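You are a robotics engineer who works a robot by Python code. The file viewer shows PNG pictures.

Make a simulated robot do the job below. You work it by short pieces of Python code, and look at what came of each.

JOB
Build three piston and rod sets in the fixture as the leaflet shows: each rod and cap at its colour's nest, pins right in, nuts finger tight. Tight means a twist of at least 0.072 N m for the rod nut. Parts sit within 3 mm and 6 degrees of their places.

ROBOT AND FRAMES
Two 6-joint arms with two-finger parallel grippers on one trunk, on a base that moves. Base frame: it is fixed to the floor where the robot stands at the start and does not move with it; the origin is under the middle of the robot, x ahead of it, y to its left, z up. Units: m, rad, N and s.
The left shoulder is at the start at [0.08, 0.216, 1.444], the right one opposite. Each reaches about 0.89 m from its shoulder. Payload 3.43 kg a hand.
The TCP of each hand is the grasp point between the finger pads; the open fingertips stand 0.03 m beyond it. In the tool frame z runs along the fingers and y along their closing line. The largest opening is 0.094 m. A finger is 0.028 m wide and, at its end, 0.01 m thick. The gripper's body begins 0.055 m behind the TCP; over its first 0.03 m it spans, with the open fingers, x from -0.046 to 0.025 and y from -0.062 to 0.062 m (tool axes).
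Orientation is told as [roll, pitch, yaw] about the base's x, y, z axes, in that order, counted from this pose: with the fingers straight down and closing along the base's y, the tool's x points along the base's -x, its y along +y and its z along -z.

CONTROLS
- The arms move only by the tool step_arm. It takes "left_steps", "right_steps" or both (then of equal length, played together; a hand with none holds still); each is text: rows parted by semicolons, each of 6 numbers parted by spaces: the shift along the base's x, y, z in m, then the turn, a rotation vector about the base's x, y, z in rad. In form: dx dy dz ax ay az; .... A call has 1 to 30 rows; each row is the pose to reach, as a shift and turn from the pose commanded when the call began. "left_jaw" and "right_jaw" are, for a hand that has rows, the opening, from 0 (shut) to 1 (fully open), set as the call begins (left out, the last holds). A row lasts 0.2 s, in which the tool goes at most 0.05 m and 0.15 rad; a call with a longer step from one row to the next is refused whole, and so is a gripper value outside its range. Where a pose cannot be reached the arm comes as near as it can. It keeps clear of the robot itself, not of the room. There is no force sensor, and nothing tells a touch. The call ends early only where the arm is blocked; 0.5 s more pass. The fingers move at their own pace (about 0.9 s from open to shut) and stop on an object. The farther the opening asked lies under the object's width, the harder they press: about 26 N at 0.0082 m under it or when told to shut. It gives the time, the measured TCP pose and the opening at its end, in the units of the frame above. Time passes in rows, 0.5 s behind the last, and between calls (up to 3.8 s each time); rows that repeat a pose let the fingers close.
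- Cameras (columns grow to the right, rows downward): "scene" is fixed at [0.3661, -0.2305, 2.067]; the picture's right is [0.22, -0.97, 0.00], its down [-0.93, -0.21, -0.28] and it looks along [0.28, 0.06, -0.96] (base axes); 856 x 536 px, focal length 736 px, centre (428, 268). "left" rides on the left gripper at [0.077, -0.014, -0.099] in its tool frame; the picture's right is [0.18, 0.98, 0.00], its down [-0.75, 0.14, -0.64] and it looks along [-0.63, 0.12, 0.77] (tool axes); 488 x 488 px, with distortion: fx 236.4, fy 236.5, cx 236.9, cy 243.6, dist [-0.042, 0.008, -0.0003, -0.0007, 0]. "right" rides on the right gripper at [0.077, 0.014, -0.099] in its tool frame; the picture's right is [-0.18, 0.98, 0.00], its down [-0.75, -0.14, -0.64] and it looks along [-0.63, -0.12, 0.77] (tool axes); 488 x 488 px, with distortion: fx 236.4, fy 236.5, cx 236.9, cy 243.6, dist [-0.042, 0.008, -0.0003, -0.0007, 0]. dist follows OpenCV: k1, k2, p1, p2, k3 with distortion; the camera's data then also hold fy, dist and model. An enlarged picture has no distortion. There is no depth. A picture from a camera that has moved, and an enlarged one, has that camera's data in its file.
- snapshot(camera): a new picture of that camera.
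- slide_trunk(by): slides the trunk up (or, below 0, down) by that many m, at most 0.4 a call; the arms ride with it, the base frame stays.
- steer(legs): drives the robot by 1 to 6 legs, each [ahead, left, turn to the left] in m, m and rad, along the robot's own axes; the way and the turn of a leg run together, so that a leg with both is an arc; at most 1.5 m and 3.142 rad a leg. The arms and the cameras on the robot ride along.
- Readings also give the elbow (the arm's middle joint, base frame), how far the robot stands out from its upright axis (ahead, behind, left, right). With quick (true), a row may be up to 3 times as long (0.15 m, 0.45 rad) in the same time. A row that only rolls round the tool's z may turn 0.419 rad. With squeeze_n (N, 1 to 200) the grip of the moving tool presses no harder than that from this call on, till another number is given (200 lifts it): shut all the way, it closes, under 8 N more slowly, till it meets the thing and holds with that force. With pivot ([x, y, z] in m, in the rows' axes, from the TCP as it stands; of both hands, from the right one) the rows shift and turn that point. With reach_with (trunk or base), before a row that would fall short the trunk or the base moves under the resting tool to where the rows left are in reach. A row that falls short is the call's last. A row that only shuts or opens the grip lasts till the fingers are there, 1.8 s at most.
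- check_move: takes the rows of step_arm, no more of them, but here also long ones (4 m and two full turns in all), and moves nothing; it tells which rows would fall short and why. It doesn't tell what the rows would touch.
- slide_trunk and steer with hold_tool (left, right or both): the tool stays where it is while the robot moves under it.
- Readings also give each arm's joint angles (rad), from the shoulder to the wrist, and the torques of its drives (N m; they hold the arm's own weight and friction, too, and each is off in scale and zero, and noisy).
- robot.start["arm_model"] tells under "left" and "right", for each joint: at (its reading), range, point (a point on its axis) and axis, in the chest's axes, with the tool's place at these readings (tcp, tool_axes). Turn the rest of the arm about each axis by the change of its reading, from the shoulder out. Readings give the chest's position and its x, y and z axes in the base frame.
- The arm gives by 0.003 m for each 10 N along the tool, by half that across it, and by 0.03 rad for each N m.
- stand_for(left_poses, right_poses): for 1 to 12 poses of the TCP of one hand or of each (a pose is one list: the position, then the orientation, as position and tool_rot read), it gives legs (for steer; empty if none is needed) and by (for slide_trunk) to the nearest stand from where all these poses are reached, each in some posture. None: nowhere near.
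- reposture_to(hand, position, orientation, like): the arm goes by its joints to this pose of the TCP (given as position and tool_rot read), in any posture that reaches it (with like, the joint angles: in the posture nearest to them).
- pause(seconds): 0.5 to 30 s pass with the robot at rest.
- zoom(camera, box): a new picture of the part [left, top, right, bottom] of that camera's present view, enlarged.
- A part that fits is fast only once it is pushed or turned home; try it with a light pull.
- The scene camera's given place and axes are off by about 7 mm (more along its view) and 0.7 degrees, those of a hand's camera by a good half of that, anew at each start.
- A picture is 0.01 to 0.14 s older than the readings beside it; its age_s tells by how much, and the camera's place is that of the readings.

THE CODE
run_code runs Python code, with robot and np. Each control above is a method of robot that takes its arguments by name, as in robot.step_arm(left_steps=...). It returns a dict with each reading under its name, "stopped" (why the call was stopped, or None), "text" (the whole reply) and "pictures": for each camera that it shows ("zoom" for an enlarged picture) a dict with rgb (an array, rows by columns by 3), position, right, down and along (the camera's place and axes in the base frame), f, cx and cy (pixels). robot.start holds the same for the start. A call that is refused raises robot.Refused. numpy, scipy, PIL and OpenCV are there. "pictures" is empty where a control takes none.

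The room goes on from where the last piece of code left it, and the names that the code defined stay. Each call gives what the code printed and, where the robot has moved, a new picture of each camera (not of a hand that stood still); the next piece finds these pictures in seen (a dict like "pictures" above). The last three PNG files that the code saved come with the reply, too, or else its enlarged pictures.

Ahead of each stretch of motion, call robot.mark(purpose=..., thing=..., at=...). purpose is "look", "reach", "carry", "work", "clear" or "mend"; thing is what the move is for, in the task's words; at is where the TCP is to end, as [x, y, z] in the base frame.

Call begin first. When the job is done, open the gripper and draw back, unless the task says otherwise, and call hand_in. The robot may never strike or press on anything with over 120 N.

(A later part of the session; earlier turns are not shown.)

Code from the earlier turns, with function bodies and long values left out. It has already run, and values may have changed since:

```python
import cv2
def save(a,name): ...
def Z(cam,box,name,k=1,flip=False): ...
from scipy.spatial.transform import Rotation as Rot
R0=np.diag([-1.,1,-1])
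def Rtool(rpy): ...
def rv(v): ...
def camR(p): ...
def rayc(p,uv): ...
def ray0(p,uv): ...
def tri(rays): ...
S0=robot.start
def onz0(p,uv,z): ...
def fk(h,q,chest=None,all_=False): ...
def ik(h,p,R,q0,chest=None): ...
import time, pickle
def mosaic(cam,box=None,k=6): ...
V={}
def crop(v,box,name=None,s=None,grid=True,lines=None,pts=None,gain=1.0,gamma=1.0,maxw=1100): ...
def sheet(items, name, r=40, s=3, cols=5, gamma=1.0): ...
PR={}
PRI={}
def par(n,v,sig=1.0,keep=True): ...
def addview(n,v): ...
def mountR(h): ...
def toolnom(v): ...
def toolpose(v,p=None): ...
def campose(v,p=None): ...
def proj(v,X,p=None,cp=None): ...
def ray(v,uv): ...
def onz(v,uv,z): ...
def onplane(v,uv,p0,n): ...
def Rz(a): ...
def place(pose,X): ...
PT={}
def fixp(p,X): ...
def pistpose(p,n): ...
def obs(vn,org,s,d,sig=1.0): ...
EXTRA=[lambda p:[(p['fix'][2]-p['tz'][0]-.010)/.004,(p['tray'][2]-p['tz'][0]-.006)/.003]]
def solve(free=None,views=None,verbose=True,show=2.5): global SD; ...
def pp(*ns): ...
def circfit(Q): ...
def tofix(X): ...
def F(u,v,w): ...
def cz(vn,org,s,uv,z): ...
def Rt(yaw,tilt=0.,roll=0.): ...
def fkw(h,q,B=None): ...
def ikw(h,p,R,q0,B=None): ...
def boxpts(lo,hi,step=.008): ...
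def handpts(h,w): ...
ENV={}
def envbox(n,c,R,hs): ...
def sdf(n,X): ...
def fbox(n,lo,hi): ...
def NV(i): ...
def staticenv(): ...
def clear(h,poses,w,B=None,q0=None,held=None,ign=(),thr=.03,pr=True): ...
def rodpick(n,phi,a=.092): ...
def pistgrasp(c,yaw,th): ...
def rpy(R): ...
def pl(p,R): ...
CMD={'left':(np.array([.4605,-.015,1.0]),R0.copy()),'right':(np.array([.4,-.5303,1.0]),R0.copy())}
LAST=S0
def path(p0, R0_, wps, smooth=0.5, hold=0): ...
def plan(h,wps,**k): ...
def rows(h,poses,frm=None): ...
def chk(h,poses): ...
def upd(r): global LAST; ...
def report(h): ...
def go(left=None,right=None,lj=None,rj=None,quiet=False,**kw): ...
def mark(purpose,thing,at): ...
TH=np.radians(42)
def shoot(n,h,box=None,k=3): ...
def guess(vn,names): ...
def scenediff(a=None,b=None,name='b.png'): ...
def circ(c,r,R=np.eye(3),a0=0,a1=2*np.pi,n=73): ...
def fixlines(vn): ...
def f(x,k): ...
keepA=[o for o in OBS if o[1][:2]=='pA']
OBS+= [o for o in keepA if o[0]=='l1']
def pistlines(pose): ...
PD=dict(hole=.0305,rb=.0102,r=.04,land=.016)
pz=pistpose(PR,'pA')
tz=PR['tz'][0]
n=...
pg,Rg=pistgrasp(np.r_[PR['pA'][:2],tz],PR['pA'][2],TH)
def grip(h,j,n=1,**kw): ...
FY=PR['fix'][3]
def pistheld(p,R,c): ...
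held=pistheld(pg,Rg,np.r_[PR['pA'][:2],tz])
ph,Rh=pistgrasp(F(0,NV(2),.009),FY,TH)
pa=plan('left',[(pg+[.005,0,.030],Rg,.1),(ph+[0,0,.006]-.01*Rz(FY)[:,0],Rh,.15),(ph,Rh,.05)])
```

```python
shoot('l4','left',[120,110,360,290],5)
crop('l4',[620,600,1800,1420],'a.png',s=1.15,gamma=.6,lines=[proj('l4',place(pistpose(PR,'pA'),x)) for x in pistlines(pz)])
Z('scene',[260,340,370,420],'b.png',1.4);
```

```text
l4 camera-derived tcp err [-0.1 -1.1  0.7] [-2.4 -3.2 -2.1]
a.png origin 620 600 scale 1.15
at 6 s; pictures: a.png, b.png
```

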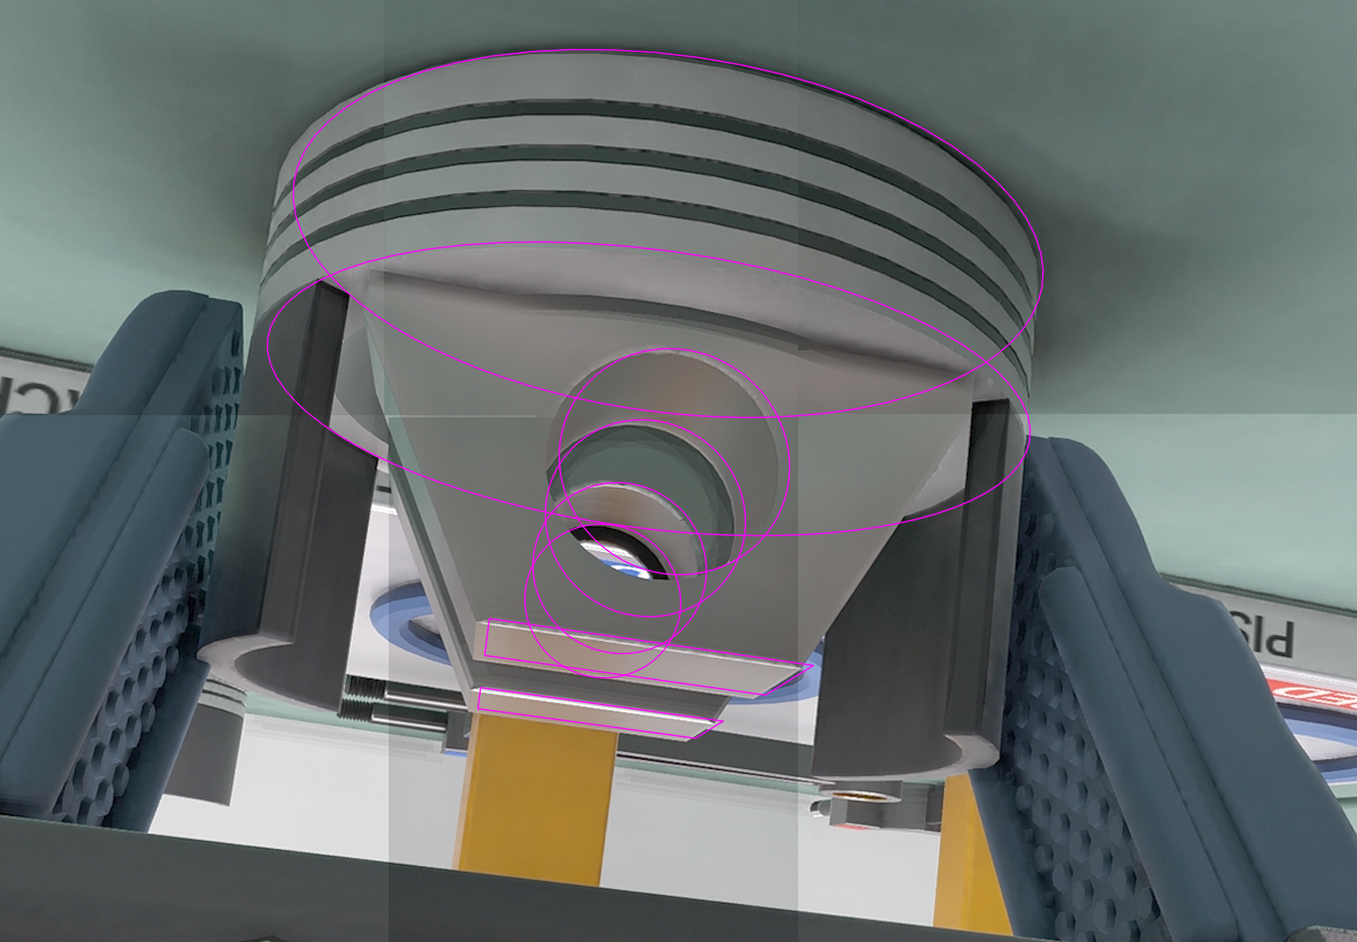

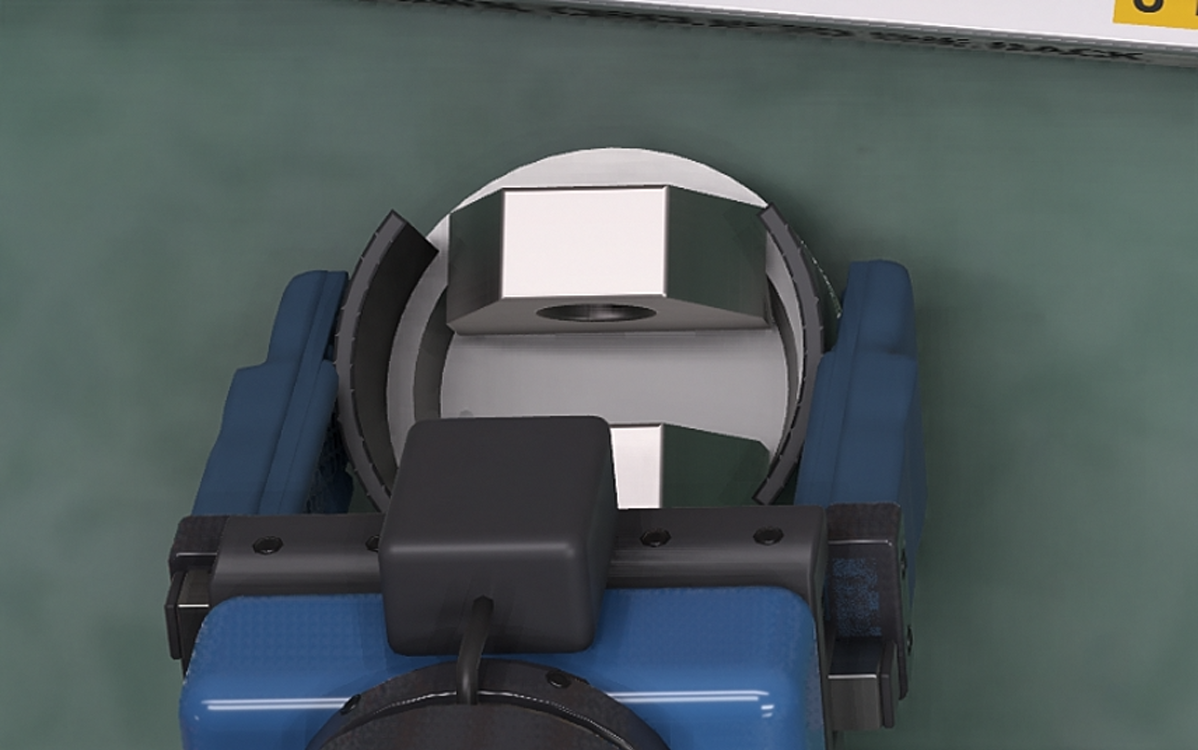

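```python
def mosaic(cam,box=None,k=6):
    W,H=(856,536) if cam=='scene' else (488,488)
    f0,cx0,cy0=(736.3,428.,268.) if cam=='scene' else (236.4,236.9,243.6)
    if box is None: box=[0,0,W,H]
    tw,th=W/k,H/k
    st=0.94 if cam=='scene' else 0.85
    nx=max(1,int(np.ceil((box[2]-box[0]-tw)/(tw*st)))+1); ny=max(1,int(np.ceil((box[3]-box[1]-th)/(th*st)))+1)
    xs=np.linspace(box[0],box[2]-tw,nx) if nx>1 else [np.clip((box[0]+box[2]-tw)/2,0,W-tw)]
    ys=np.linspace(box[1],box[3]-th,ny) if ny>1 else [np.clip((box[1]+box[3]-th)/2,0,H-th)]
    F_=f0*k; CX=cx0*k; CY=cy0*k
    acc=np.zeros((int(H*k),int(W*k),3),np.float32); ws=np.zeros(acc.shape[:2],np.float32)
    wt=np.minimum.outer(np.minimum(np.arange(H),np.arange(H)[::-1]),np.minimum(np.arange(W),np.arange(W)[::-1])).astype(np.float32); wt=np.clip((wt-2)/40,0,1)**1.5
    for y in ys:
        for x in xs:
            p=robot.zoom(camera=cam,box=[float(x),float(y),float(x+tw),float(y+th)])['pictures']['zoom']
            s=F_/p['f']; ox,oy=CX-s*p['cx']+(s-1)*.5,CY-s*p['cy']+(s-1)*.5
            x0,y0=max(0,int(ox)),max(0,int(oy)); x1,y1=min(acc.shape[1],int(ox+s*W)+1),min(acc.shape[0],int(oy+s*H)+1)
            M=np.array([[s,0,ox-x0],[0,s,oy-y0]])
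            w=cv2.warpAffine(p['rgb'],M,(x1-x0,y1-y0),flags=cv2.INTER_CUBIC).astype(np.float32); m=cv2.warpAffine(wt,M,(x1-x0,y1-y0))
            acc[y0:y1,x0:x1]+=w*m[...,None]; ws[y0:y1,x0:x1]+=m
    out=(acc/np.maximum(ws,1e-6)[...,None]).clip(0,255).astype(np.uint8)
    return dict(rgb=out,valid=ws>.02,position=p['position'],right=p['right'],down=p['down'],along=p['along'],f=F_,cx=CX,cy=CY,cam=cam,k=k)
mark('carry','piston',ph); go(left=pa)
shoot('l5','left',[60,90,440,300],4)
crop('l5',[240,360,1760,1200],'a.png',s=.95,gamma=.7,lines=[proj('l5',place(np.r_[F(0,0,.009),FY],x)) for x in pistlines(pz)]+[(x,(0,255,255)) for x in fixlines('l5')]);
```

```text
left t 8.4 stop None pos [0.6093, 0.0254, 0.9227] err mm [ 1.   0.1 -2.5] rot mrad [0. 2. 5.] w 0.084 chest [0.0005, -0.0007, 1.4429]
l5 camera-derived tcp err [ 1.7 -1.  -1.5] [ 1.4 -0.2  4.5]
a.png origin 240 360 scale 0.95
at 8 s; pictures: scene, left, a.png
```

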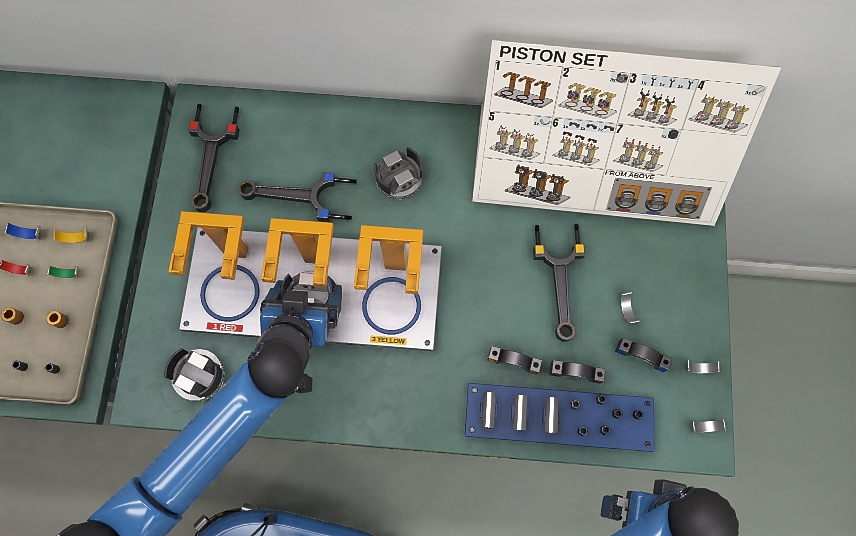

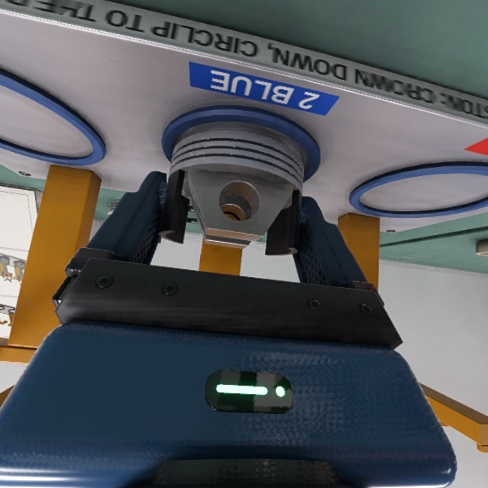

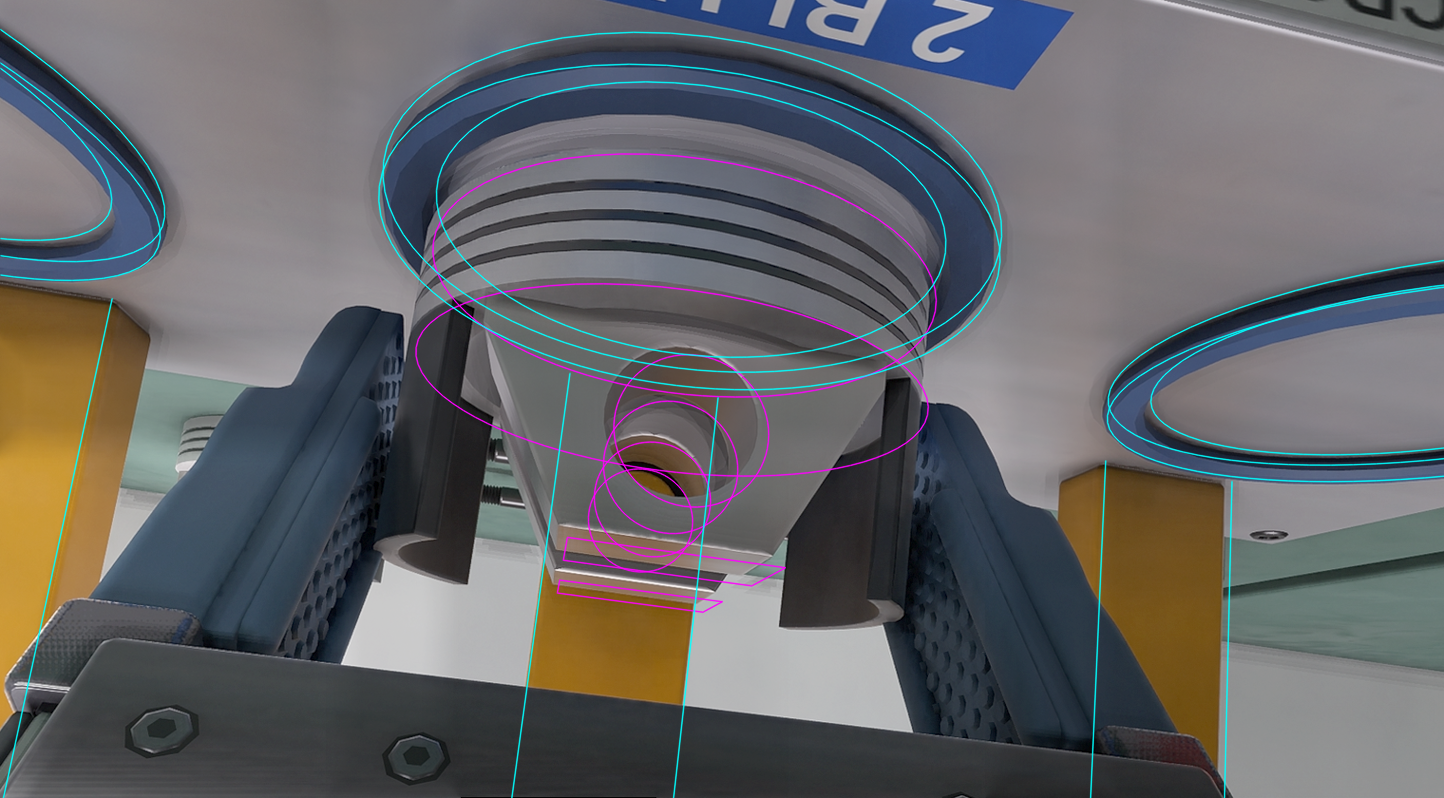

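```python
from scipy.spatial import ConvexHull
def hull(Vs): 
    e=ConvexHull(np.array(Vs,float)).equations; return np.unique(e.round(7),axis=0)
def hbox(lo,hi): return hull([[x,y,z] for x in(lo[0],hi[0]) for y in(lo[1],hi[1]) for z in(lo[2],hi[2])])
def hcyl(c0,c1,r,R=np.eye(3)): return hull(np.vstack([circ(c0,r,R,n=25)[:-1],circ(c1,r,R,n=25)[:-1]]))
RX=rv([0,np.pi/2,0]); RY=rv([np.pi/2,0,0])
def blocked(X,o,H,shr=.0004):
    d=o-X; L=np.linalg.norm(d,axis=1); d=d/L[:,None]
    a=d@H[:,:3].T; b=-(X@H[:,:3].T+H[:,3]+shr)
    with np.errstate(divide='ignore',invalid='ignore'): t=b/a
    te=np.where(a<0,t,-np.inf).max(1); tx=np.where(a>0,t,np.inf).min(1)
    return (te<tx)&(tx>0)&(te<L)
def seg(*q): return np.array(q,float)
def silh(c0,c1,r,cam):
    c0,c1=np.array(c0,float),np.array(c1,float); a=(c1-c0)/np.linalg.norm(c1-c0); e=cam-c0; e=e-a*(e@a); D=np.linalg.norm(e); e=e/D; g=np.cross(a,e); cs=min(r/D,.99); sn=np.sqrt(1-cs*cs)
    return [seg(c0+r*(cs*e+s*sn*g),c1+r*(cs*e+s*sn*g)) for s in(1,-1)]
MOD={};OCC={};INST={};EOBS={}
par('pdim',[.040,.0168,.030,.0100,.047,.69,.0365],[.0005,.001,.001,.0005,.003,.1,.002]) # r, land, hole z, hole r, skirt top, skirt half angle, skirt inner r
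par('pgr',[.0042,.0039,.0011],.001); par('pbs',[.0265,.0195],.003)
def m_pist(p,cam):
    b=p['boss']; r,land,hz,hr,st,sa,ri=p['pdim']; g=p['pgr']; s2=p['pbs']; C={}
    C['land']=circ([0,0,land],r)
    for i in range(3):
        for j in(0,1): C[f'g{i}{j}']=circ([0,0,g[0]+i*g[1]+j*g[2]],r)
    for sg in(-1,1):
        C[f'top{sg}']=seg([sg*b[0],b[2],b[3]],[sg*b[1],b[2],b[3]],[sg*b[1],-b[2],b[3]],[sg*b[0],-b[2],b[3]],[sg*b[0],b[2],b[3]])
        for i in(0,1):
            C[f'hole{sg}{i}']=circ([sg*b[i],0,hz],hr,RX,n=49)
            for s in(1,-1): C[f'sl{sg}{i}{s}']=seg([sg*b[i],s*b[2],b[3]],[sg*b[i],s*s2[0],s2[1]])
        for nm,rr in[('o',r-.0002),('i',ri)]:
            A=circ([0,0,st],rr,a0=sg*np.pi/2-sa,a1=sg*np.pi/2+sa,n=17); C[f'sk{nm}{sg}']=A
            for k in(0,-1): C[f'sv{nm}{sg}{k}']=seg(A[k],A[k]*[1,1,0]+[0,0,land])
    for k,x in enumerate(silh([0,0,.001],[0,0,land],r,cam)): C[f'sil{k}']=x
    return C
def o_pist(p):
    b=p['boss']; r,land,hz,hr,st,sa,ri=p['pdim']; s2=p['pbs']; H=[hcyl([0,0,0],[0,0,land],r)]
    for sg in(-1,1):
        H.append(hull([[sg*b[i],s*y,z] for i in(0,1) for s in(1,-1) for y,z in[(b[2],b[3]),(s2[0],s2[1]),(s2[0],.012)]]))
        an=sg*np.pi/2+np.linspace(-sa,sa,6)
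        for a0,a1 in zip(an[:-1],an[1:]): H.append(hull([[rr*np.cos(a),rr*np.sin(a),z] for rr in(ri-.0003,r+.0002) for a in(a0-.01*(a0>an[0]),a1+.01*(a1<an[-1])) for z in(.012,st)]))
    return H
MOD['pist']=m_pist;OCC['pist']=o_pist
par('ringd',[.0487,.0408,.0038],[.0005,.0005,.001]); par('post',[.062,.0175,.020],.002); par('plate',[-.066,.207,.110],.003)
par('arm',[-.0135,.028,.010],[.001,.001,.002])
def m_fix(p,cam):
    C={}; ro,ri,rh=p['ringd']; pu,pv,pt=p['post']; H=p['fork'][3]; fw=p['fork'][2]; au,av,at=p['arm']; l=p['lab']
    for i,k in[(1,1),(2,0),(3,-1)]:
        v=k*p['pitch'][0]
        C[f'lab{i}']=seg([l[0],v+l[2],0],[l[1],v+l[2],0],[l[1],v-l[2],0],[l[0],v-l[2],0],[l[0],v+l[2],0])
        C[f'ring{i}b']=circ([0,v,0],ro); C[f'ring{i}t']=circ([0,v,rh],ro); C[f'ring{i}i']=circ([0,v,0],ri)
        C[f'post{i}f']=seg([pu,v+pv,0],[pu,v-pv,0])
        for s in(1,-1):
            side=s*(cam[1]-v)>pv
            C[f'post{i}{s}']=seg([pu+pt*side,v+s*pv,.002],[pu+pt*side,v+s*pv,H-at])
            C[f'armo{i}{s}']=seg([.016,v+s*fw,H],[p['fork'][0],v+s*fw,H],[p['fork'][0],v,H]); C[f'armi{i}{s}']=seg([au,v+s*av,H],[p['fork'][1],v+s*av,H])
            C[f'armb{i}{s}']=seg([p['fork'][1],v+s*av,H-at],[au,v+s*av,H-at],[au,v+s*fw,H-at],[p['fork'][1],v+s*fw,H-at])
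            C[f'armv{i}{s}']=seg([au,v+s*av,H-at],[au,v+s*av,H]); C[f'armw{i}{s}']=seg([au,v+s*fw,H-at],[au,v+s*fw,H])
    for i in(0,1):
        for s in(1,-1): C[f'scr{i}{s}']=circ([p['scr'][i],s*p['scr'][2],p['zscr'][0]*.5],.0046,n=17)
    return C
def o_fix(p):
    H_=[hbox([-.066,-.207,-.0135],[.11,.207,0])]; ro,ri,rh=p['ringd']; pu,pv,pt=p['post']; H=p['fork'][3]; fw=p['fork'][2]; au,av,at=p['arm']
    for k in(1,0,-1):
        v=k*p['pitch'][0]; H_+=[hbox([pu,v-pv,0],[pu+pt,v+pv,H]),hbox([pu,v-fw,H-at],[pu+pt,v+fw,H])]
        for s in(1,-1): H_+=[hbox([au,v+s*av,H-at],[pu,v+s*fw,H]),hbox([au,v+s*.030,H],[.0135,v+s*fw,H+.0045])]
        an=np.linspace(0,2*np.pi,17)
        for a0,a1 in zip(an[:-1],an[1:]): H_.append(hull([[rr*np.cos(a),v+rr*np.sin(a),z] for rr in(ri+.0008,ro) for a in(a0-.02,a1+.02) for z in(0,rh)]))
    return H_
MOD['fix']=m_fix;OCC['fix']=o_fix
def pose6(x): return x[:3],rv(x[3:6])
def handocc(w):
    H=[hbox([-.026,-.066,-.09],[.0245,.066,-.0545]),hbox([-.05,-.02,-.09],[0,.02,-.0545]),hbox([-.03,-.066,-.145],[.03,.066,-.075]),hcyl([0,0,-.14],[0,0,-.25],.043)]
    for s in(1,-1): H+=[hbox([-.0145,s*(w/2-.0005),0],[.0145,s*(w/2+.0115),.031]),hbox([-.016,s*(w/2-.003),-.04],[.016,s*(w/2+.018),.014]),hbox([-.018,s*(w/2-.003),-.08],[.018,s*(w/2+.024),-.035])]
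    return H
def inst(vn,name,model,posefn): INST.setdefault(vn,{})[name]=(model,posefn)
FIXP=lambda p,v:(p['fix'][:3],Rz(p['fix'][3]))
def occl(vn):
    v=V[vn]; L=[]
    for n,(m,pf) in INST.get(vn,{}).items(): t,R=pf(PR,v); L.append((t,R,OCC[m](PR),.0004))
    for h in['left','right']:
        if h==v['cam']: t,R=toolpose(v)
        elif 'cmd' in v: t,R=v['cmd'][h]
        else: continue
        w=v['read'][h+'_width'] if v.get('read') else .094; H=handocc(w)
        if h!=v['cam']: H=H+[hbox([.06,-.035,-.13],[.105,.035,-.085])]
        L.append((t,R,H,0. if h==v['cam'] else -.003))
        if v['cam']=='scene' and v.get('read'):
            wr=t-.205*R[:,2]; el=np.array(v['read'][h+'_elbow']); d=(wr-el)/np.linalg.norm(wr-el); Q=Rot.align_vectors([d],[[0,0,1]])[0].as_matrix()
            L.append((np.zeros(3),np.eye(3),[hcyl(el,wr,.05,Q)],0))
    return L
def samples(vn,name,only=None,skip=(),step=7,occ=None):
    v=V[vn]; m,pf=INST[vn][name]; t,R=pf(PR,v); o,Rc=campose(v); C=MOD[m](PR,(o-t)@R); S=[];off=0
    for cn,A in C.items():
        if (only is None or cn.startswith(tuple(only))) and not cn.startswith(tuple(skip)):
            W=A@R.T+t; dep=(W-o)@Rc[:,2]
            if dep.min()>.02:
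                u=proj(v,W); l=np.r_[0,np.cumsum(np.linalg.norm(np.diff(u,axis=0),axis=1))]
                if l[-1]>8 and l[-1]<3e4:
                    fi=np.interp(np.arange(4,l[-1]-3,step),l,np.arange(len(l))); S+=[(off+x,cn) for x in fi]
        off+=len(A)
    if not S: return None
    A=np.vstack(list(C.values())); fi=np.array([s[0] for s in S]); i=np.floor(fi).astype(int); f_=(fi-i)[:,None]
    X=(A[i]*(1-f_)+A[i+1]*f_)@R.T+t; u=proj(v,X); tg=proj(v,A[i+1]@R.T+t)-proj(v,A[i]@R.T+t); tg/=np.linalg.norm(tg,axis=1)[:,None]+1e-9
    Hh,Ww=v['rgb'].shape[:2]; ok=(u[:,0]>15)&(u[:,1]>15)&(u[:,0]<Ww-15)&(u[:,1]<Hh-15)
    if 'valid2' not in v: v['valid2']=cv2.erode((v['valid'] if 'valid' in v else v['rgb'].max(2)>0).astype(np.uint8),np.ones((21,21)))>0
    ok[ok]=v['valid2'][u[ok,1].astype(int),u[ok,0].astype(int)]
    for t2,R2,Hs,shr in (occ or occl(vn)):
        for H in Hs:
            k=np.where(ok)[0]
            if len(k): ok[k[blocked((X[k]-t2)@R2,(o-t2)@R2,H,shr)]]=False
    return dict(i=i[ok],f=f_[ok],u=u[ok],t=tg[ok],cn=np.array([s[1] for s in S])[ok])
def detect(vn,name,sg=3.,gmin=2.0,sig=2.5,**k):
    v=V[vn]; s=samples(vn,name,**k); EOBS.pop((vn,name),None)
    if s is None or len(s['i'])==0: return
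    if 'sm' not in v: v['sm']=cv2.GaussianBlur(np.sqrt(v['rgb'].astype(np.float32))*16,(0,0),.8).astype(np.float32)
    n=s['t'][:,::-1]*[1,-1]; rr=np.arange(-max(3*sg,4),max(3*sg,4)+.01,.5); prof=0
    for dt in(-3,-1.5,0,1.5,3):
        xy=s['u'][:,None]+n[:,None]*rr[None,:,None]+s['t'][:,None]*dt-.5
        prof=prof+cv2.remap(v['sm'],xy[...,0].astype(np.float32),xy[...,1].astype(np.float32),cv2.INTER_LINEAR)/5
    g=np.linalg.norm(prof[:,2:]-prof[:,:-2],axis=2)/np.sqrt(3); r=rr[1:-1]
    pk=np.zeros_like(g,bool); pk[:,1:-1]=(g[:,1:-1]>=g[:,2:])&(g[:,1:-1]>g[:,:-2])
    scr=np.sqrt(g)*pk*np.exp(-r**2/(2*(1.3*sg)**2)); j=scr.argmax(1); a=np.arange(len(j)); ok=(g[a,j]>gmin)&(scr[a,j]>0); j=np.clip(j,1,len(r)-2)
    d=r[j]+.5*np.clip(.5*(g[a,j-1]-g[a,j+1])/(g[a,j-1]-2*g[a,j]+g[a,j+1]-1e-9),-.5,.5)
    if ok.sum(): EOBS[(vn,name)]=dict(i=s['i'][ok],f=s['f'][ok],u=(s['u']+n*d[:,None])[ok],n=n[ok],cn=s['cn'][ok],sig=sig,c=max(.6,sg*.6))
def eres(key,p):
    vn,name=key; v=V[vn]; e=EOBS[key]; m,pf=INST[vn][name]; t,R=pf(p,v); cp=campose(v,p)
    A=np.vstack(list(MOD[m](p,(cp[0]-t)@R).values())); X=(A[e['i']]*(1-e['f'])+A[e['i']+1]*e['f'])@R.T+t
    return ((proj(v,X,cp=cp)-e['u'])*e['n']).sum(1)
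def solve(free=None,views=None,verbose=True,show=2.5,nfev=15,extra=()):
    names=[n for n in PR if free is None or n in free]
    sz=[len(PR[n]) for n in names]; off=np.r_[0,np.cumsum(sz)]
    byv={}
    for o in OBS:
        if views is None or o[0] in views: byv.setdefault(o[0],[]).append(o)
    ek=[k for k in EOBS if views is None or k[0] in views]
    class Track(dict):
        def __getitem__(s,k): s.used.add(k); return dict.__getitem__(s,k)
    def pres(vn,p):
        os_=byv[vn]; X=[]
        for o in os_:
            if o[1].startswith('T'): t,R=toolpose(vn,p); X.append(t+R@PT[o[1]](p,V[vn]))
            else: X.append(PT[o[1]](p))
        return ((proj(vn,X,p)-np.array([o[2] for o in os_]))/np.array([o[3] for o in os_])[:,None]).ravel()
    blocks=[(lambda p,vn=vn:pres(vn,p),2.,1.) for vn in byv]+[(lambda p,k=k:eres(k,p),EOBS[k]['c'],EOBS[k]['sig']) for k in ek]+[(lambda p,e=e:np.atleast_1d(e(p)),1e3,1.) for e in list(EXTRA)+list(extra)]
    p=Track(PR); deps=[]
    for b in blocks: p.used=set(); b[0](p); deps.append(p.used&set(names))
    p=dict(PR); sig=np.concatenate([PRI[n][1] for n in names]); mu=np.concatenate([PRI[n][0] for n in names]); pos={n:a for n,a in zip(names,off)}
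    for it in range(nfev):
        x=np.concatenate([p[n] for n in names]); A=np.diag(1/sig**2); g=(x-mu)/sig**2
        for (fn,c,s),dp in zip(blocks,deps):
            if not dp: continue
            r=fn(p); w=1/(1+(r/c)**2)/s**2; J=[];ix=[]
            for n in dp:
                for k in range(len(p[n])):
                    q=dict(p); q[n]=p[n].copy(); q[n][k]+=1e-6; J.append((fn(q)-r)/1e-6); ix.append(pos[n]+k)
            J=np.array(J); A[np.ix_(ix,ix)]+=(J*w)@J.T; g[ix]+=(J*w)@r
        dx=-np.linalg.solve(A,g); x=x+dx
        for n,a,b in zip(names,off[:-1],off[1:]): p[n]=x[a:b]
        if np.abs(dx).max()<2e-5: break
    PR.update(p); sd=np.sqrt(np.diag(np.linalg.inv(A)))
    SD.update({n:sd[a:b] for n,a,b in zip(names,off[:-1],off[1:])})
    if verbose:
        for vn in byv:
            r=pres(vn,PR).reshape(-1,2); print(vn,'pts rms',np.sqrt((r**2).mean()).round(2),[(o[1],(e*o[3]).round(1).tolist()) for o,e in zip(byv[vn],r) if np.linalg.norm(e)>show],end='; ')
        for k in ek: r=eres(k,PR); print(k,len(r),'med',np.median(np.abs(r)).round(2),end='; ')
        print()
def efit(keys,free,sgs=(5,3,2,1.3),opts={},views=None,extra=(),verbose=True):
    for j,sg in enumerate(sgs):
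        oc={vn:occl(vn) for vn in {k[0] for k in keys}}
        for k in keys: detect(*k,sg=sg,occ=oc[k[0]],**opts.get(k,opts.get(k[1],{})))
        solve(free,views or {k[0] for k in keys},verbose=verbose and j==len(sgs)-1,nfev=4,extra=extra)
def show(vn,box=None,name='a.png',names=None,gamma=.7,maxw=1000,pad=40,s=None,**k):
    oc=occl(vn); U=[]
    for n in names or INST[vn]:
        sm=samples(vn,n,step=5,occ=oc,**k)
        if sm: U.append(sm['u'])
    U=np.vstack(U)
    if box is None: box=[*(U.min(0)-pad),*(U.max(0)+pad)]
    x0,y0,x1,y1=[int(round(b)) for b in box]; s=s or min(maxw/(x1-x0),maxw*.8/(y1-y0))
    a=crop(vn,box,s=s,gamma=gamma)
    for q in U: q=((q-[x0,y0])*s-.5)*16; cv2.circle(a,(int(q[0]),int(q[1])),9,(0,255,0),-1,cv2.LINE_AA,4)
    save(a,name); print(name,'origin',x0,y0,'scale',round(s,4))
def flat(n): return lambda p,v:(np.r_[p[n][:2],p['tz'][0]],Rz(p[n][2]))
for vn in['s0','l0','l1','l3','l5']: inst(vn,'fix','fix',FIXP)
for vn in['l1','l3','s2']: inst(vn,'pA','pist',flat('pA'))
for vn in['l0','l1','s0']: inst(vn,'pB','pist',flat('pB'))
inst('s0','pC','pist',flat('pC')); inst('l0','pO','pist',flat('pO'))
V['s0']['cmd']={'left':(np.array([.4605,-.015,1.0]),R0),'right':(np.array([.4,-.53,1.]),R0)}; V['s0']['read']={k:S0[k] for k in S0 if k not in('pictures','text')}
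t=time.time()
keys=[('s0','fix'),('l0','fix'),('l1','fix'),('l3','fix'),('l5','fix'),('l1','pA'),('l3','pA'),('s2','pA'),('l0','pB'),('l1','pB'),('s0','pB'),('s0','pC'),('l0','pO')]
def heldp(n): 
    def f(p,v):
        t,R=toolpose(v,p) if v['cam']!='scene' else toolpose(v['twin'],p); a,Q=pose6(p[n]); return t+R@a,R@Q@HREF[n]
    return f
HREF={}
def sethold(n,vn,t,R,sig=(.003,.03)):
    tt,RR=toolpose(vn); HREF[n]=RR.T@R; par(n,np.r_[(t-tt)@RR,0,0,0],[sig[0]]*3+[sig[1]]*3,keep=False)
sethold('hA','l5',F(0,0,.0075),Rz(FY)); inst('l5','held','pist',heldp('hA'))
show('l3',[600,480,1260,1060],'a.png',names=['pA'],maxw=1100); print(time.time()-t)
```

```text
a.png origin 600 480 scale 1.5172
0.6913013458251953
at 8 s; pictures: a.png
```

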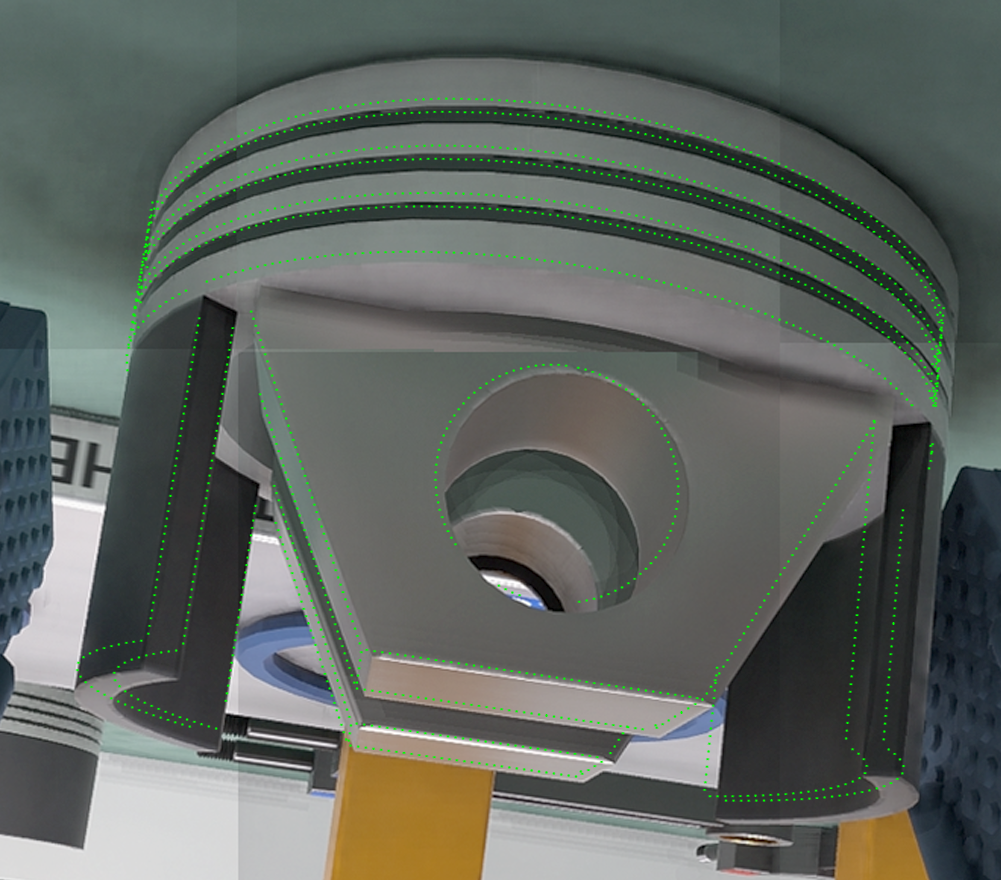

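```python
par('pdim',[.040,.0168,.0305,.0102,.050,.69,.0365],[.0005,.001,.001,.0005,.003,.1,.002],keep=False); par('pbs',[.0275,.0195],[.003,.0001],keep=False)
PR['v_l3'][:3]=[0,-.0006,-.0005]; PR['hA'][3:]=[0,0,0]
obs('l5',(240,360),.95,dict(bBL=(1075,12),bTL=(1015,90),scrBL=(1269,536)))
for j,(sg,i) in enumerate([(-1,1),(-1,0),(1,0),(1,1)]):
    for sd,s in [('L',1),('R',-1)]:
        PT[f'ThA{j}{sd}']=lambda p,v,sg=sg,i=i,s=s: p['hA'][:3]+rv(p['hA'][3:])@HREF['hA']@[sg*p['boss'][i],s*p['boss'][2],p['boss'][3]]
PT['ThAhole']=lambda p,v: p['hA'][:3]+rv(p['hA'][3:])@HREF['hA']@[-p['boss'][1],0,p['pdim'][2]]
obs('l5',(240,360),.95,dict(ThA0R=(559,523),ThA0L=(772,552),ThA2R=(554,570),ThA2L=(716,592),ThAhole=(683,428)),2)
solve(['hA','v_l5'],['l5'])
t=time.time(); keys2=keys+[('l5','held')]; allv={k[0] for k in keys2}|{'r0'}
sk=dict(skip=('g',))
efit(keys2,None,sgs=(6,4,3),opts={n:sk for n in['pA','pB','pC','pO','held']},views=allv,verbose=False)
PR['pgr']=np.array([.0045,.0039,.0011])
efit(keys2,None,sgs=(2,1.5,1.2),views=allv)
pp('c_scene','c_left','v_l0','v_l1','v_l3','v_l5','fix','pitch','fork','arm','post','ringd','tz','boss','pdim','pgr','pbs','pB','pC','hA'); print(time.time()-t)
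show('l5',[240,360,1760,1200],'a.png',maxw=1400)
def relfix(vn,n,i):
    t,R=INST[vn][n][1](PR,V[vn]); return (tofix(t)-[0,NV(i),0]),Rot.from_matrix(Rz(PR['fix'][3]).T@R).as_rotvec()
a,b=relfix('l5','held',2); print(a*1000,np.degrees(b))
```

```text
l5 pts rms 0.82 [('ThAhole', [-1.4, -5.1])]; 
s0 pts rms 0.82 [('pB0L', [-2.1, 3.5]), ('pC1L', [-2.1, -2.5])]; l0 pts rms 0.9 [('pO0L', [2.0, -1.9]), ('pO1L', [-0.9, 3.0])]; r0 pts rms 0.58 []; l1 pts rms 0.93 [('Ttmu', [0.1, 4.7]), ('Ttmd', [0.3, -5.4])]; s2 pts rms 0.68 []; l5 pts rms 1.1 [('ThAhole', [-1.4, -7.3])]; ('s0', 'fix') 2462 med 0.29; ('l0', 'fix') 272 med 0.29; ('l1', 'fix') 811 med 0.33; ('l3', 'fix') 120 med 0.35; ('l5', 'fix') 821 med 0.48; ('l1', 'pA') 914 med 0.25; ('l3', 'pA') 1194 med 0.25; ('s2', 'pA') 856 med 0.79; ('l0', 'pB') 944 med 0.41; ('l1', 'pB') 630 med 0.2; ('s0', 'pB') 390 med 0.89; ('s0', 'pC') 769 med 0.43; ('l0', 'pO') 876 med 0.43; ('l5', 'held') 1258 med 0.19; 
c_scene [-0.0053 -0.0038  0.0116  0.0017  0.004   0.0028] +- [0.0007 0.0015 0.002  0.0011 0.0006 0.0014]
c_left [ 0.0013  0.0033 -0.0055 -0.0013  0.0058  0.0083] +- [0.0003 0.0004 0.0009 0.0009 0.0015 0.0008]
v_l0 [ 0.0007 -0.0001 -0.     -0.     -0.0005 -0.0008] +- [0.0005 0.0004 0.0006 0.0011 0.001  0.0009]
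v_l1 [-0.      0.0007  0.0001  0.0008  0.0005 -0.0001] +- [0.0004 0.0004 0.0004 0.0008 0.0009 0.0008]
v_l3 [ 0.0004 -0.0007 -0.0002 -0.0005  0.0014  0.0007] +- [0.0004 0.0004 0.0004 0.0009 0.0009 0.0009]
v_l5 [-0.0011 -0.      0.0001 -0.0005 -0.0006  0.0004] +- [0.0005 0.0004 0.0004 0.0008 0.001  0.0009]
fix [0.6202 0.027  0.8744 0.1409] +- [0.0009 0.0005 0.0007 0.0015]
pitch [0.1343] +- [0.0002]
fork [0.0809 0.062  0.0462 0.1573] +- [0.0002 0.0003 0.0001 0.0004]
arm [-0.0145  0.028   0.0114] +- [0.0002 0.0001 0.0002]
post [0.0628 0.0176 0.0177] +- [0.0002 0.0001 0.0003]
ringd [0.0486 0.0411 0.0028] +- [0.0001 0.0001 0.    ]
tz [0.8609] +- [0.0007]
boss [0.0106 0.0292 0.0139 0.046 ] +- [0.     0.0001 0.     0.0003]
pdim [0.0408 0.0173 0.0301 0.0101 0.049  0.6786 0.0373] +- [0.0001 0.0003 0.0003 0.     0.0003 0.0011 0.0001]
pgr [0.0044 0.004  0.0014] +- [0.0003 0.     0.    ]
pbs [0.0278 0.0195] +- [0.0002 0.0001]
pB [ 0.4597  0.1715 -0.2317] +- [0.0009 0.0006 0.002 ]
pC [ 0.8686 -0.064   0.7384] +- [0.0011 0.0007 0.0029]
hA [ 0.0192  0.0002  0.0396 -0.0079 -0.0007 -0.0002] +- [0.0006 0.0002 0.0009 0.0015 0.0014 0.0016]
16.038619995117188
a.png origin 240 360 scale 0.9211
[ 0.694  -0.8519  7.135 ] [ 0.2959 -0.068   0.3619]
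at 8 s; pictures: a.png
```

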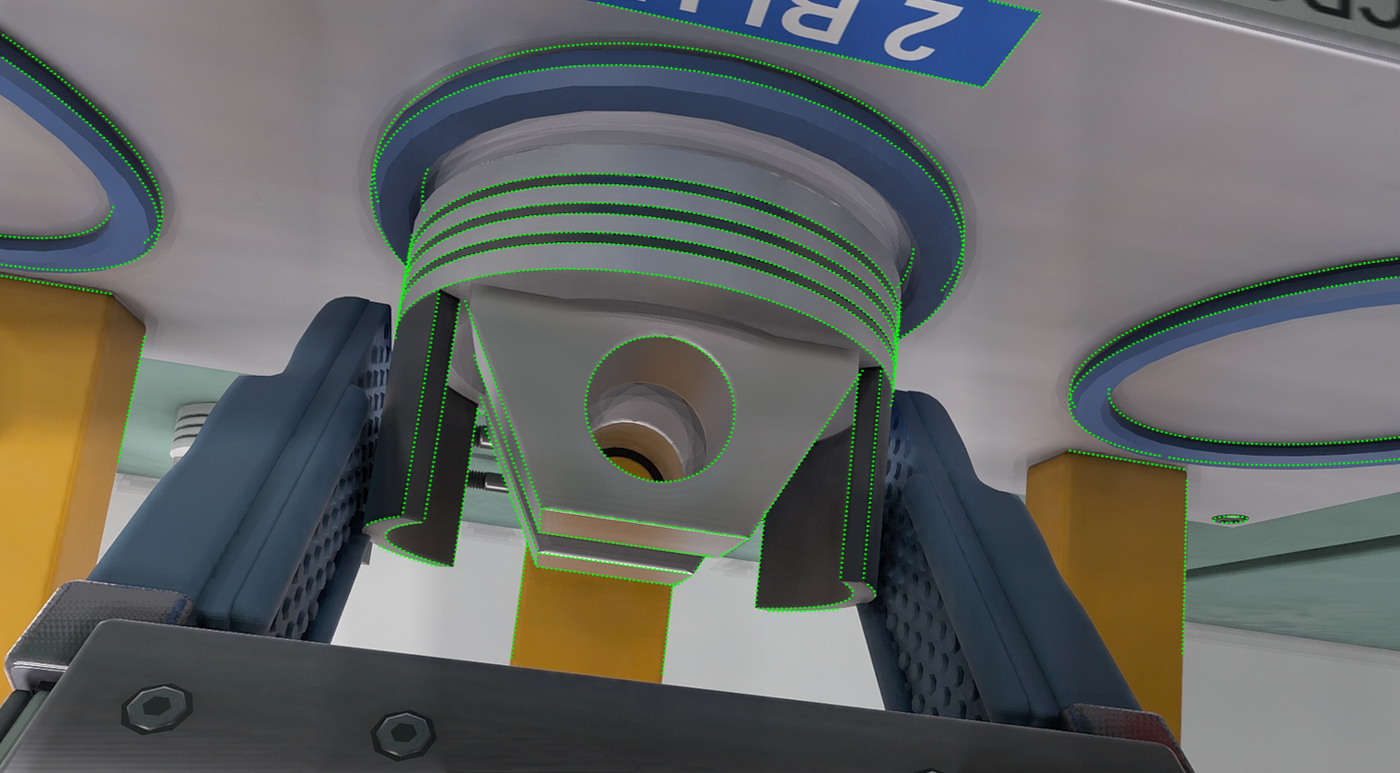

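```python
FY=PR['fix'][3]; tz=PR['tz'][0]; staticenv()
def objpose(vn,n): return INST[vn][n][1](PR,V[vn])
def corr(h,vn,n,t1,R1):
    t,R=objpose(vn,n); D=R1@R.T; p,Q=V[vn]['cmd'][h]; return t1+D@(p-t),D@Q
p1,R1=corr('left','l5','held',F(0,NV(2),-.0003),Rz(FY))
mark('carry','piston',p1)
go(left=plan('left',[(p1+[0,0,.005],R1,.015),(p1,R1,.02)],smooth=.3))
def check(h,vn,prev,box,k=4,i=2,free=(),sgs=(6,3,2,1.3),opts={},img=True,maxw=900,vbox=None):
    shoot(vn,h,box,k); INST[vn]=dict(INST[prev]); 
    efit([(vn,n) for n in INST[vn]],['v_'+vn]+list(free),sgs=sgs,opts=opts)
    t,R=toolpose(vn); print('true tcp err',((t-CMD[h][0])*1000).round(1),(Rot.from_matrix(R@CMD[h][1].T).as_rotvec()*1000).round(1))
    if 'held' in INST[vn]: a,b=relfix(vn,'held',i); print('held vs nest',(a*1000).round(2),np.degrees(b).round(2))
    if img: show(vn,vbox,'a.png',maxw=maxw)
PB=[110,60,370,280]
par('hA2',PR['hA'],[.003]*3+[.03]*3); HREF['hA2']=HREF['hA']; INST['tmp']=dict(INST['l5'],held=('pist',heldp('hA2')))
check('left','l6','tmp',PB,free=['hA2'],vbox=[500,300,1450,1100])
```

```text
left t 9.8 stop None pos [0.608, 0.0257, 0.918] err mm [ 0.5 -0.6  0.2] rot mrad [ 5. -0.  2.] w 0.084 chest [-0.0005, 0.0003, 1.4439]
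l6 camera-derived tcp err [ 1.  -2.1  0.7] [6.7 1.1 2.8]
('l6', 'fix') 241 med 0.98; ('l6', 'held') 1253 med 0.23; 
true tcp err [ 0.4 -1.9  0.8] [7.3 1.4 3.1]
held vs nest [-0.22 -0.53  1.98] [ 0.39 -0.12 -0.08]
a.png origin 500 300 scale 0.9
at 10 s; pictures: scene, left, a.png
```

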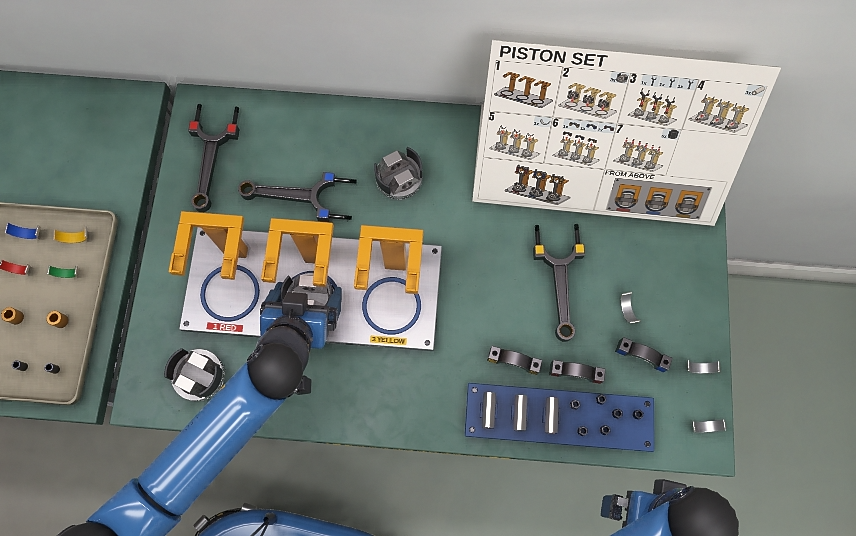

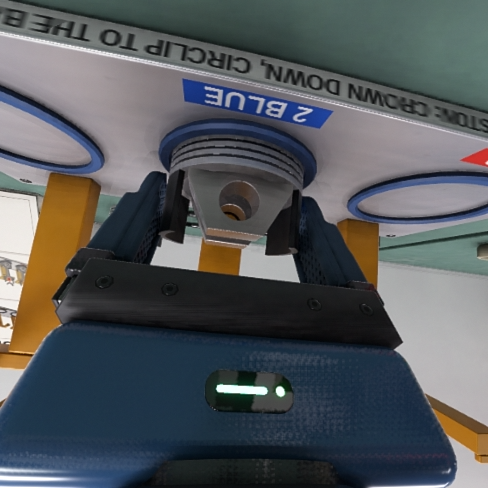

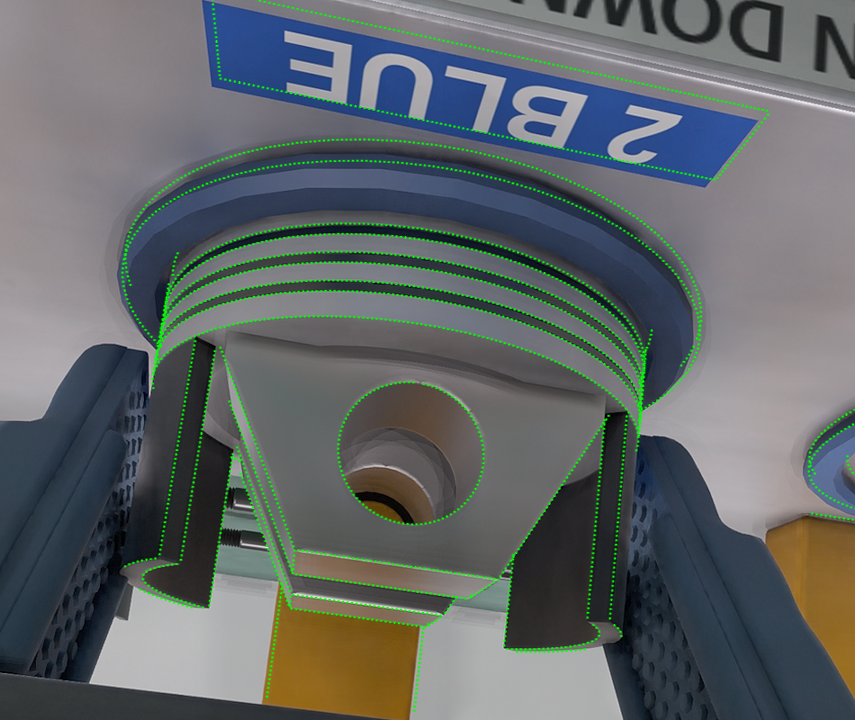

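```python
def coarse(vn,name,rng=.004,st=.0005,yaws=(0,),axes=(1,1,1),**k):
    # best world shift (and yaw about the object's origin) of an instance in a view
    v=V[vn]; s=samples(vn,name,step=12,**k); m,pf=INST[vn][name]; t,R=pf(PR,v); cp=campose(v)
    A=np.vstack(list(MOD[m](PR,(cp[0]-t)@R).values())); X=(A[s['i']]*(1-s['f'])+A[s['i']+1]*s['f'])@R.T
    if 'gx' not in v:
        g=cv2.GaussianBlur(np.sqrt(v['rgb'].astype(np.float32))*16,(0,0),1.8); gx=cv2.Sobel(g,cv2.CV_32F,1,0,ksize=3)/8; gy=cv2.Sobel(g,cv2.CV_32F,0,1,ksize=3)/8
        j=(gx**2+gy**2).argmax(2)[...,None]; v['gx']=np.take_along_axis(gx,j,2)[...,0].astype(np.float16); v['gy']=np.take_along_axis(gy,j,2)[...,0].astype(np.float16)
    n=s['t'][:,::-1]*[1,-1]; a=np.arange(-rng,rng+1e-9,st); D=np.array(np.meshgrid(*[a if x else [0.] for x in axes],indexing='ij')).reshape(3,-1).T; best=(-1,)
    for y in yaws:
        for D_ in np.array_split(D,max(1,len(D)//1500)):
            u=proj(v,(X@Rz(y).T+t)[None]+D_[:,None],cp=cp).astype(int); ux=u[...,0].clip(0,v['gx'].shape[1]-1); uy=u[...,1].clip(0,v['gx'].shape[0]-1)
            gx=v['gx'][uy,ux].astype(np.float32); gy=v['gy'][uy,ux].astype(np.float32); gn=np.abs(gx*n[:,0]+gy*n[:,1]); gt=np.abs(gx*n[:,1]-gy*n[:,0])
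            scr=np.sqrt(np.clip(gn-2*gt,0,6)).mean(1); j=scr.argmax()
            if scr[j]>best[0]: best=(scr[j],D_[j],y)
    return best
def lockview(vn,name='fix',rng=.004):
    b=coarse(vn,name,rng); PR['v_'+vn]=PR['v_'+vn].copy(); PR['v_'+vn][:3]-=b[1]; PRI['v_'+vn]=(np.zeros(6),np.array([.0015]*3+[.003]*3)); return b
def check(h,vn,prev,box,k=4,i=2,free=(),sgs=(3,2,1.3),opts={},img=True,maxw=900,vbox=None,new=True,rng=.004):
    if new: shoot(vn,h,box,k); INST[vn]=dict(INST[prev] if isinstance(prev,str) else prev)
    else: PR['v_'+vn]=np.zeros(6)
    b=lockview(vn,rng=rng)
    efit([(vn,n) for n in INST[vn]],['v_'+vn]+list(free),sgs=sgs,opts=opts)
    t,R=toolpose(vn); print('true tcp err',((t-CMD[h][0])*1000).round(1),(Rot.from_matrix(R@CMD[h][1].T).as_rotvec()*1000).round(1))
    if 'held' in INST[vn]: a,b=relfix(vn,'held',i); print('held vs nest',(a*1000).round(2),np.degrees(b).round(2))
    if img: show(vn,vbox,'a.png',maxw=maxw)
check('left','l6','tmp',PB,free=['hA2'],vbox=[500,300,1450,1100],new=False,maxw=700)
```

```text
('l6', 'fix') 556 med 0.32; ('l6', 'held') 1252 med 0.22; 
true tcp err [-0.5 -1.1  0.2] [5.9 1.3 2.2]
held vs nest [-0.95  0.32  1.3 ] [ 0.31 -0.11 -0.13]
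a.png origin 500 300 scale 0.7
at 10 s; pictures: a.png
```

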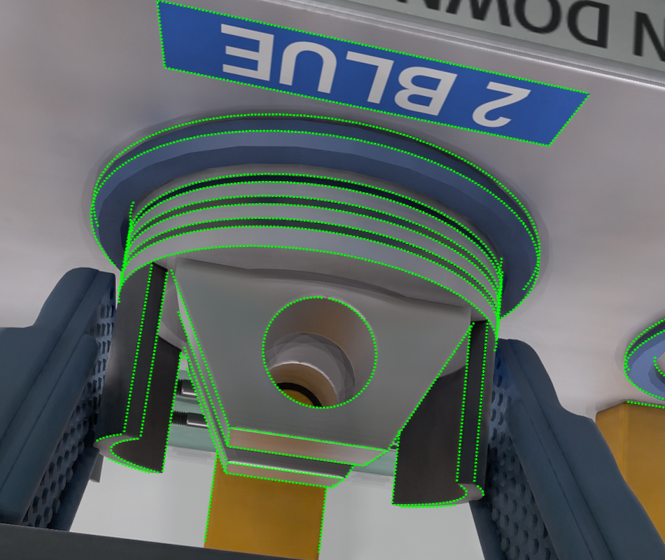

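```python
def handpts(h,w):
    s=-1 if h=='left' else 1; out={}
    f=np.vstack([boxpts([-.0138,w/2,.010],[.0138,w/2+.010,.03],.004),boxpts([-.0145,w/2-.002,-.055],[.0145,w/2+.017,.010],.005),boxpts([-.016,w/2,-.078],[.016,w/2+.022,-.04],.008)])
    out['finger']=(np.vstack([f,f*[1,-1,1]]),0)
    out['body']=(np.vstack([boxpts([-.026,-.056,-.085],[.025,.056,-.055]),boxpts([-.047,-.021,-.088],[-.02,.021,-.055]),boxpts([-.03,-.058,-.125],[.03,.058,-.078])]),0)
    out['flange']=(np.array([[0,0,z] for z in np.linspace(-.135,-.205,6)]),.042)
    out['cam']=(np.array([[.085,s*.015,-.108]]),.021)
    return out
def pistgrasp(c,yaw,th,ut=.005,ht=.030):
    R=Rt(yaw,th); return np.array(c)+Rz(yaw)@[ut,0,ht]-.03*R[:,2],R
p1,R1=corr('left','l6','held',F(0,NV(2),-.0004),Rz(FY))
mark('carry','piston',p1); go(left=[(p1,R1)],quiet=True)
mark('clear','piston',p1); grip('left',1)
envbox('n2',F(0,NV(2),.0245),np.eye(3),[.041,.0245]); envbox('pB',np.r_[PR['pB'][:2],tz+.0245],np.eye(3),[.041,.0245])
pg,Rg=pistgrasp(np.r_[PR['pB'][:2],tz],PR['pB'][2],TH); pre=pg-.055*Rg[:,2]
pa=plan('left',[(p1-.075*R1[:,2],R1,.15),(pre+[0,-.02,.022],Rg),(pre,Rg,.1)])
clear('left',pa,.094,thr=.02); clear('left',[(pg,Rg)],.094,thr=.02); chk('left',pa+[(pg,Rg)])
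```

```text
left t 10.7 stop None pos [0.6079, 0.0256, 0.9162] err mm [-0.6 -0.7  0.1] rot mrad [ 4. -3.  2.] w 0.094 chest [0.0003, 0.0008, 1.4433]
left ik err 0.0 q end [-0.   -0.45  2.15  0.18 -0.99 -0.27] max dq 0.18 lim margin [1.34 0.7  0.38 2.4  0.81 2.25]
   finger-n2 3@0, finger-plate 14@0
left ik err 0.0 q end [-0.04 -0.34  1.95  0.16 -0.89 -0.25] max dq  lim margin [1.83 0.81 0.61 2.7  1.11 2.75]
   finger-pB 4@0
every row is in reach
at 11 s; pictures: scene, left
```

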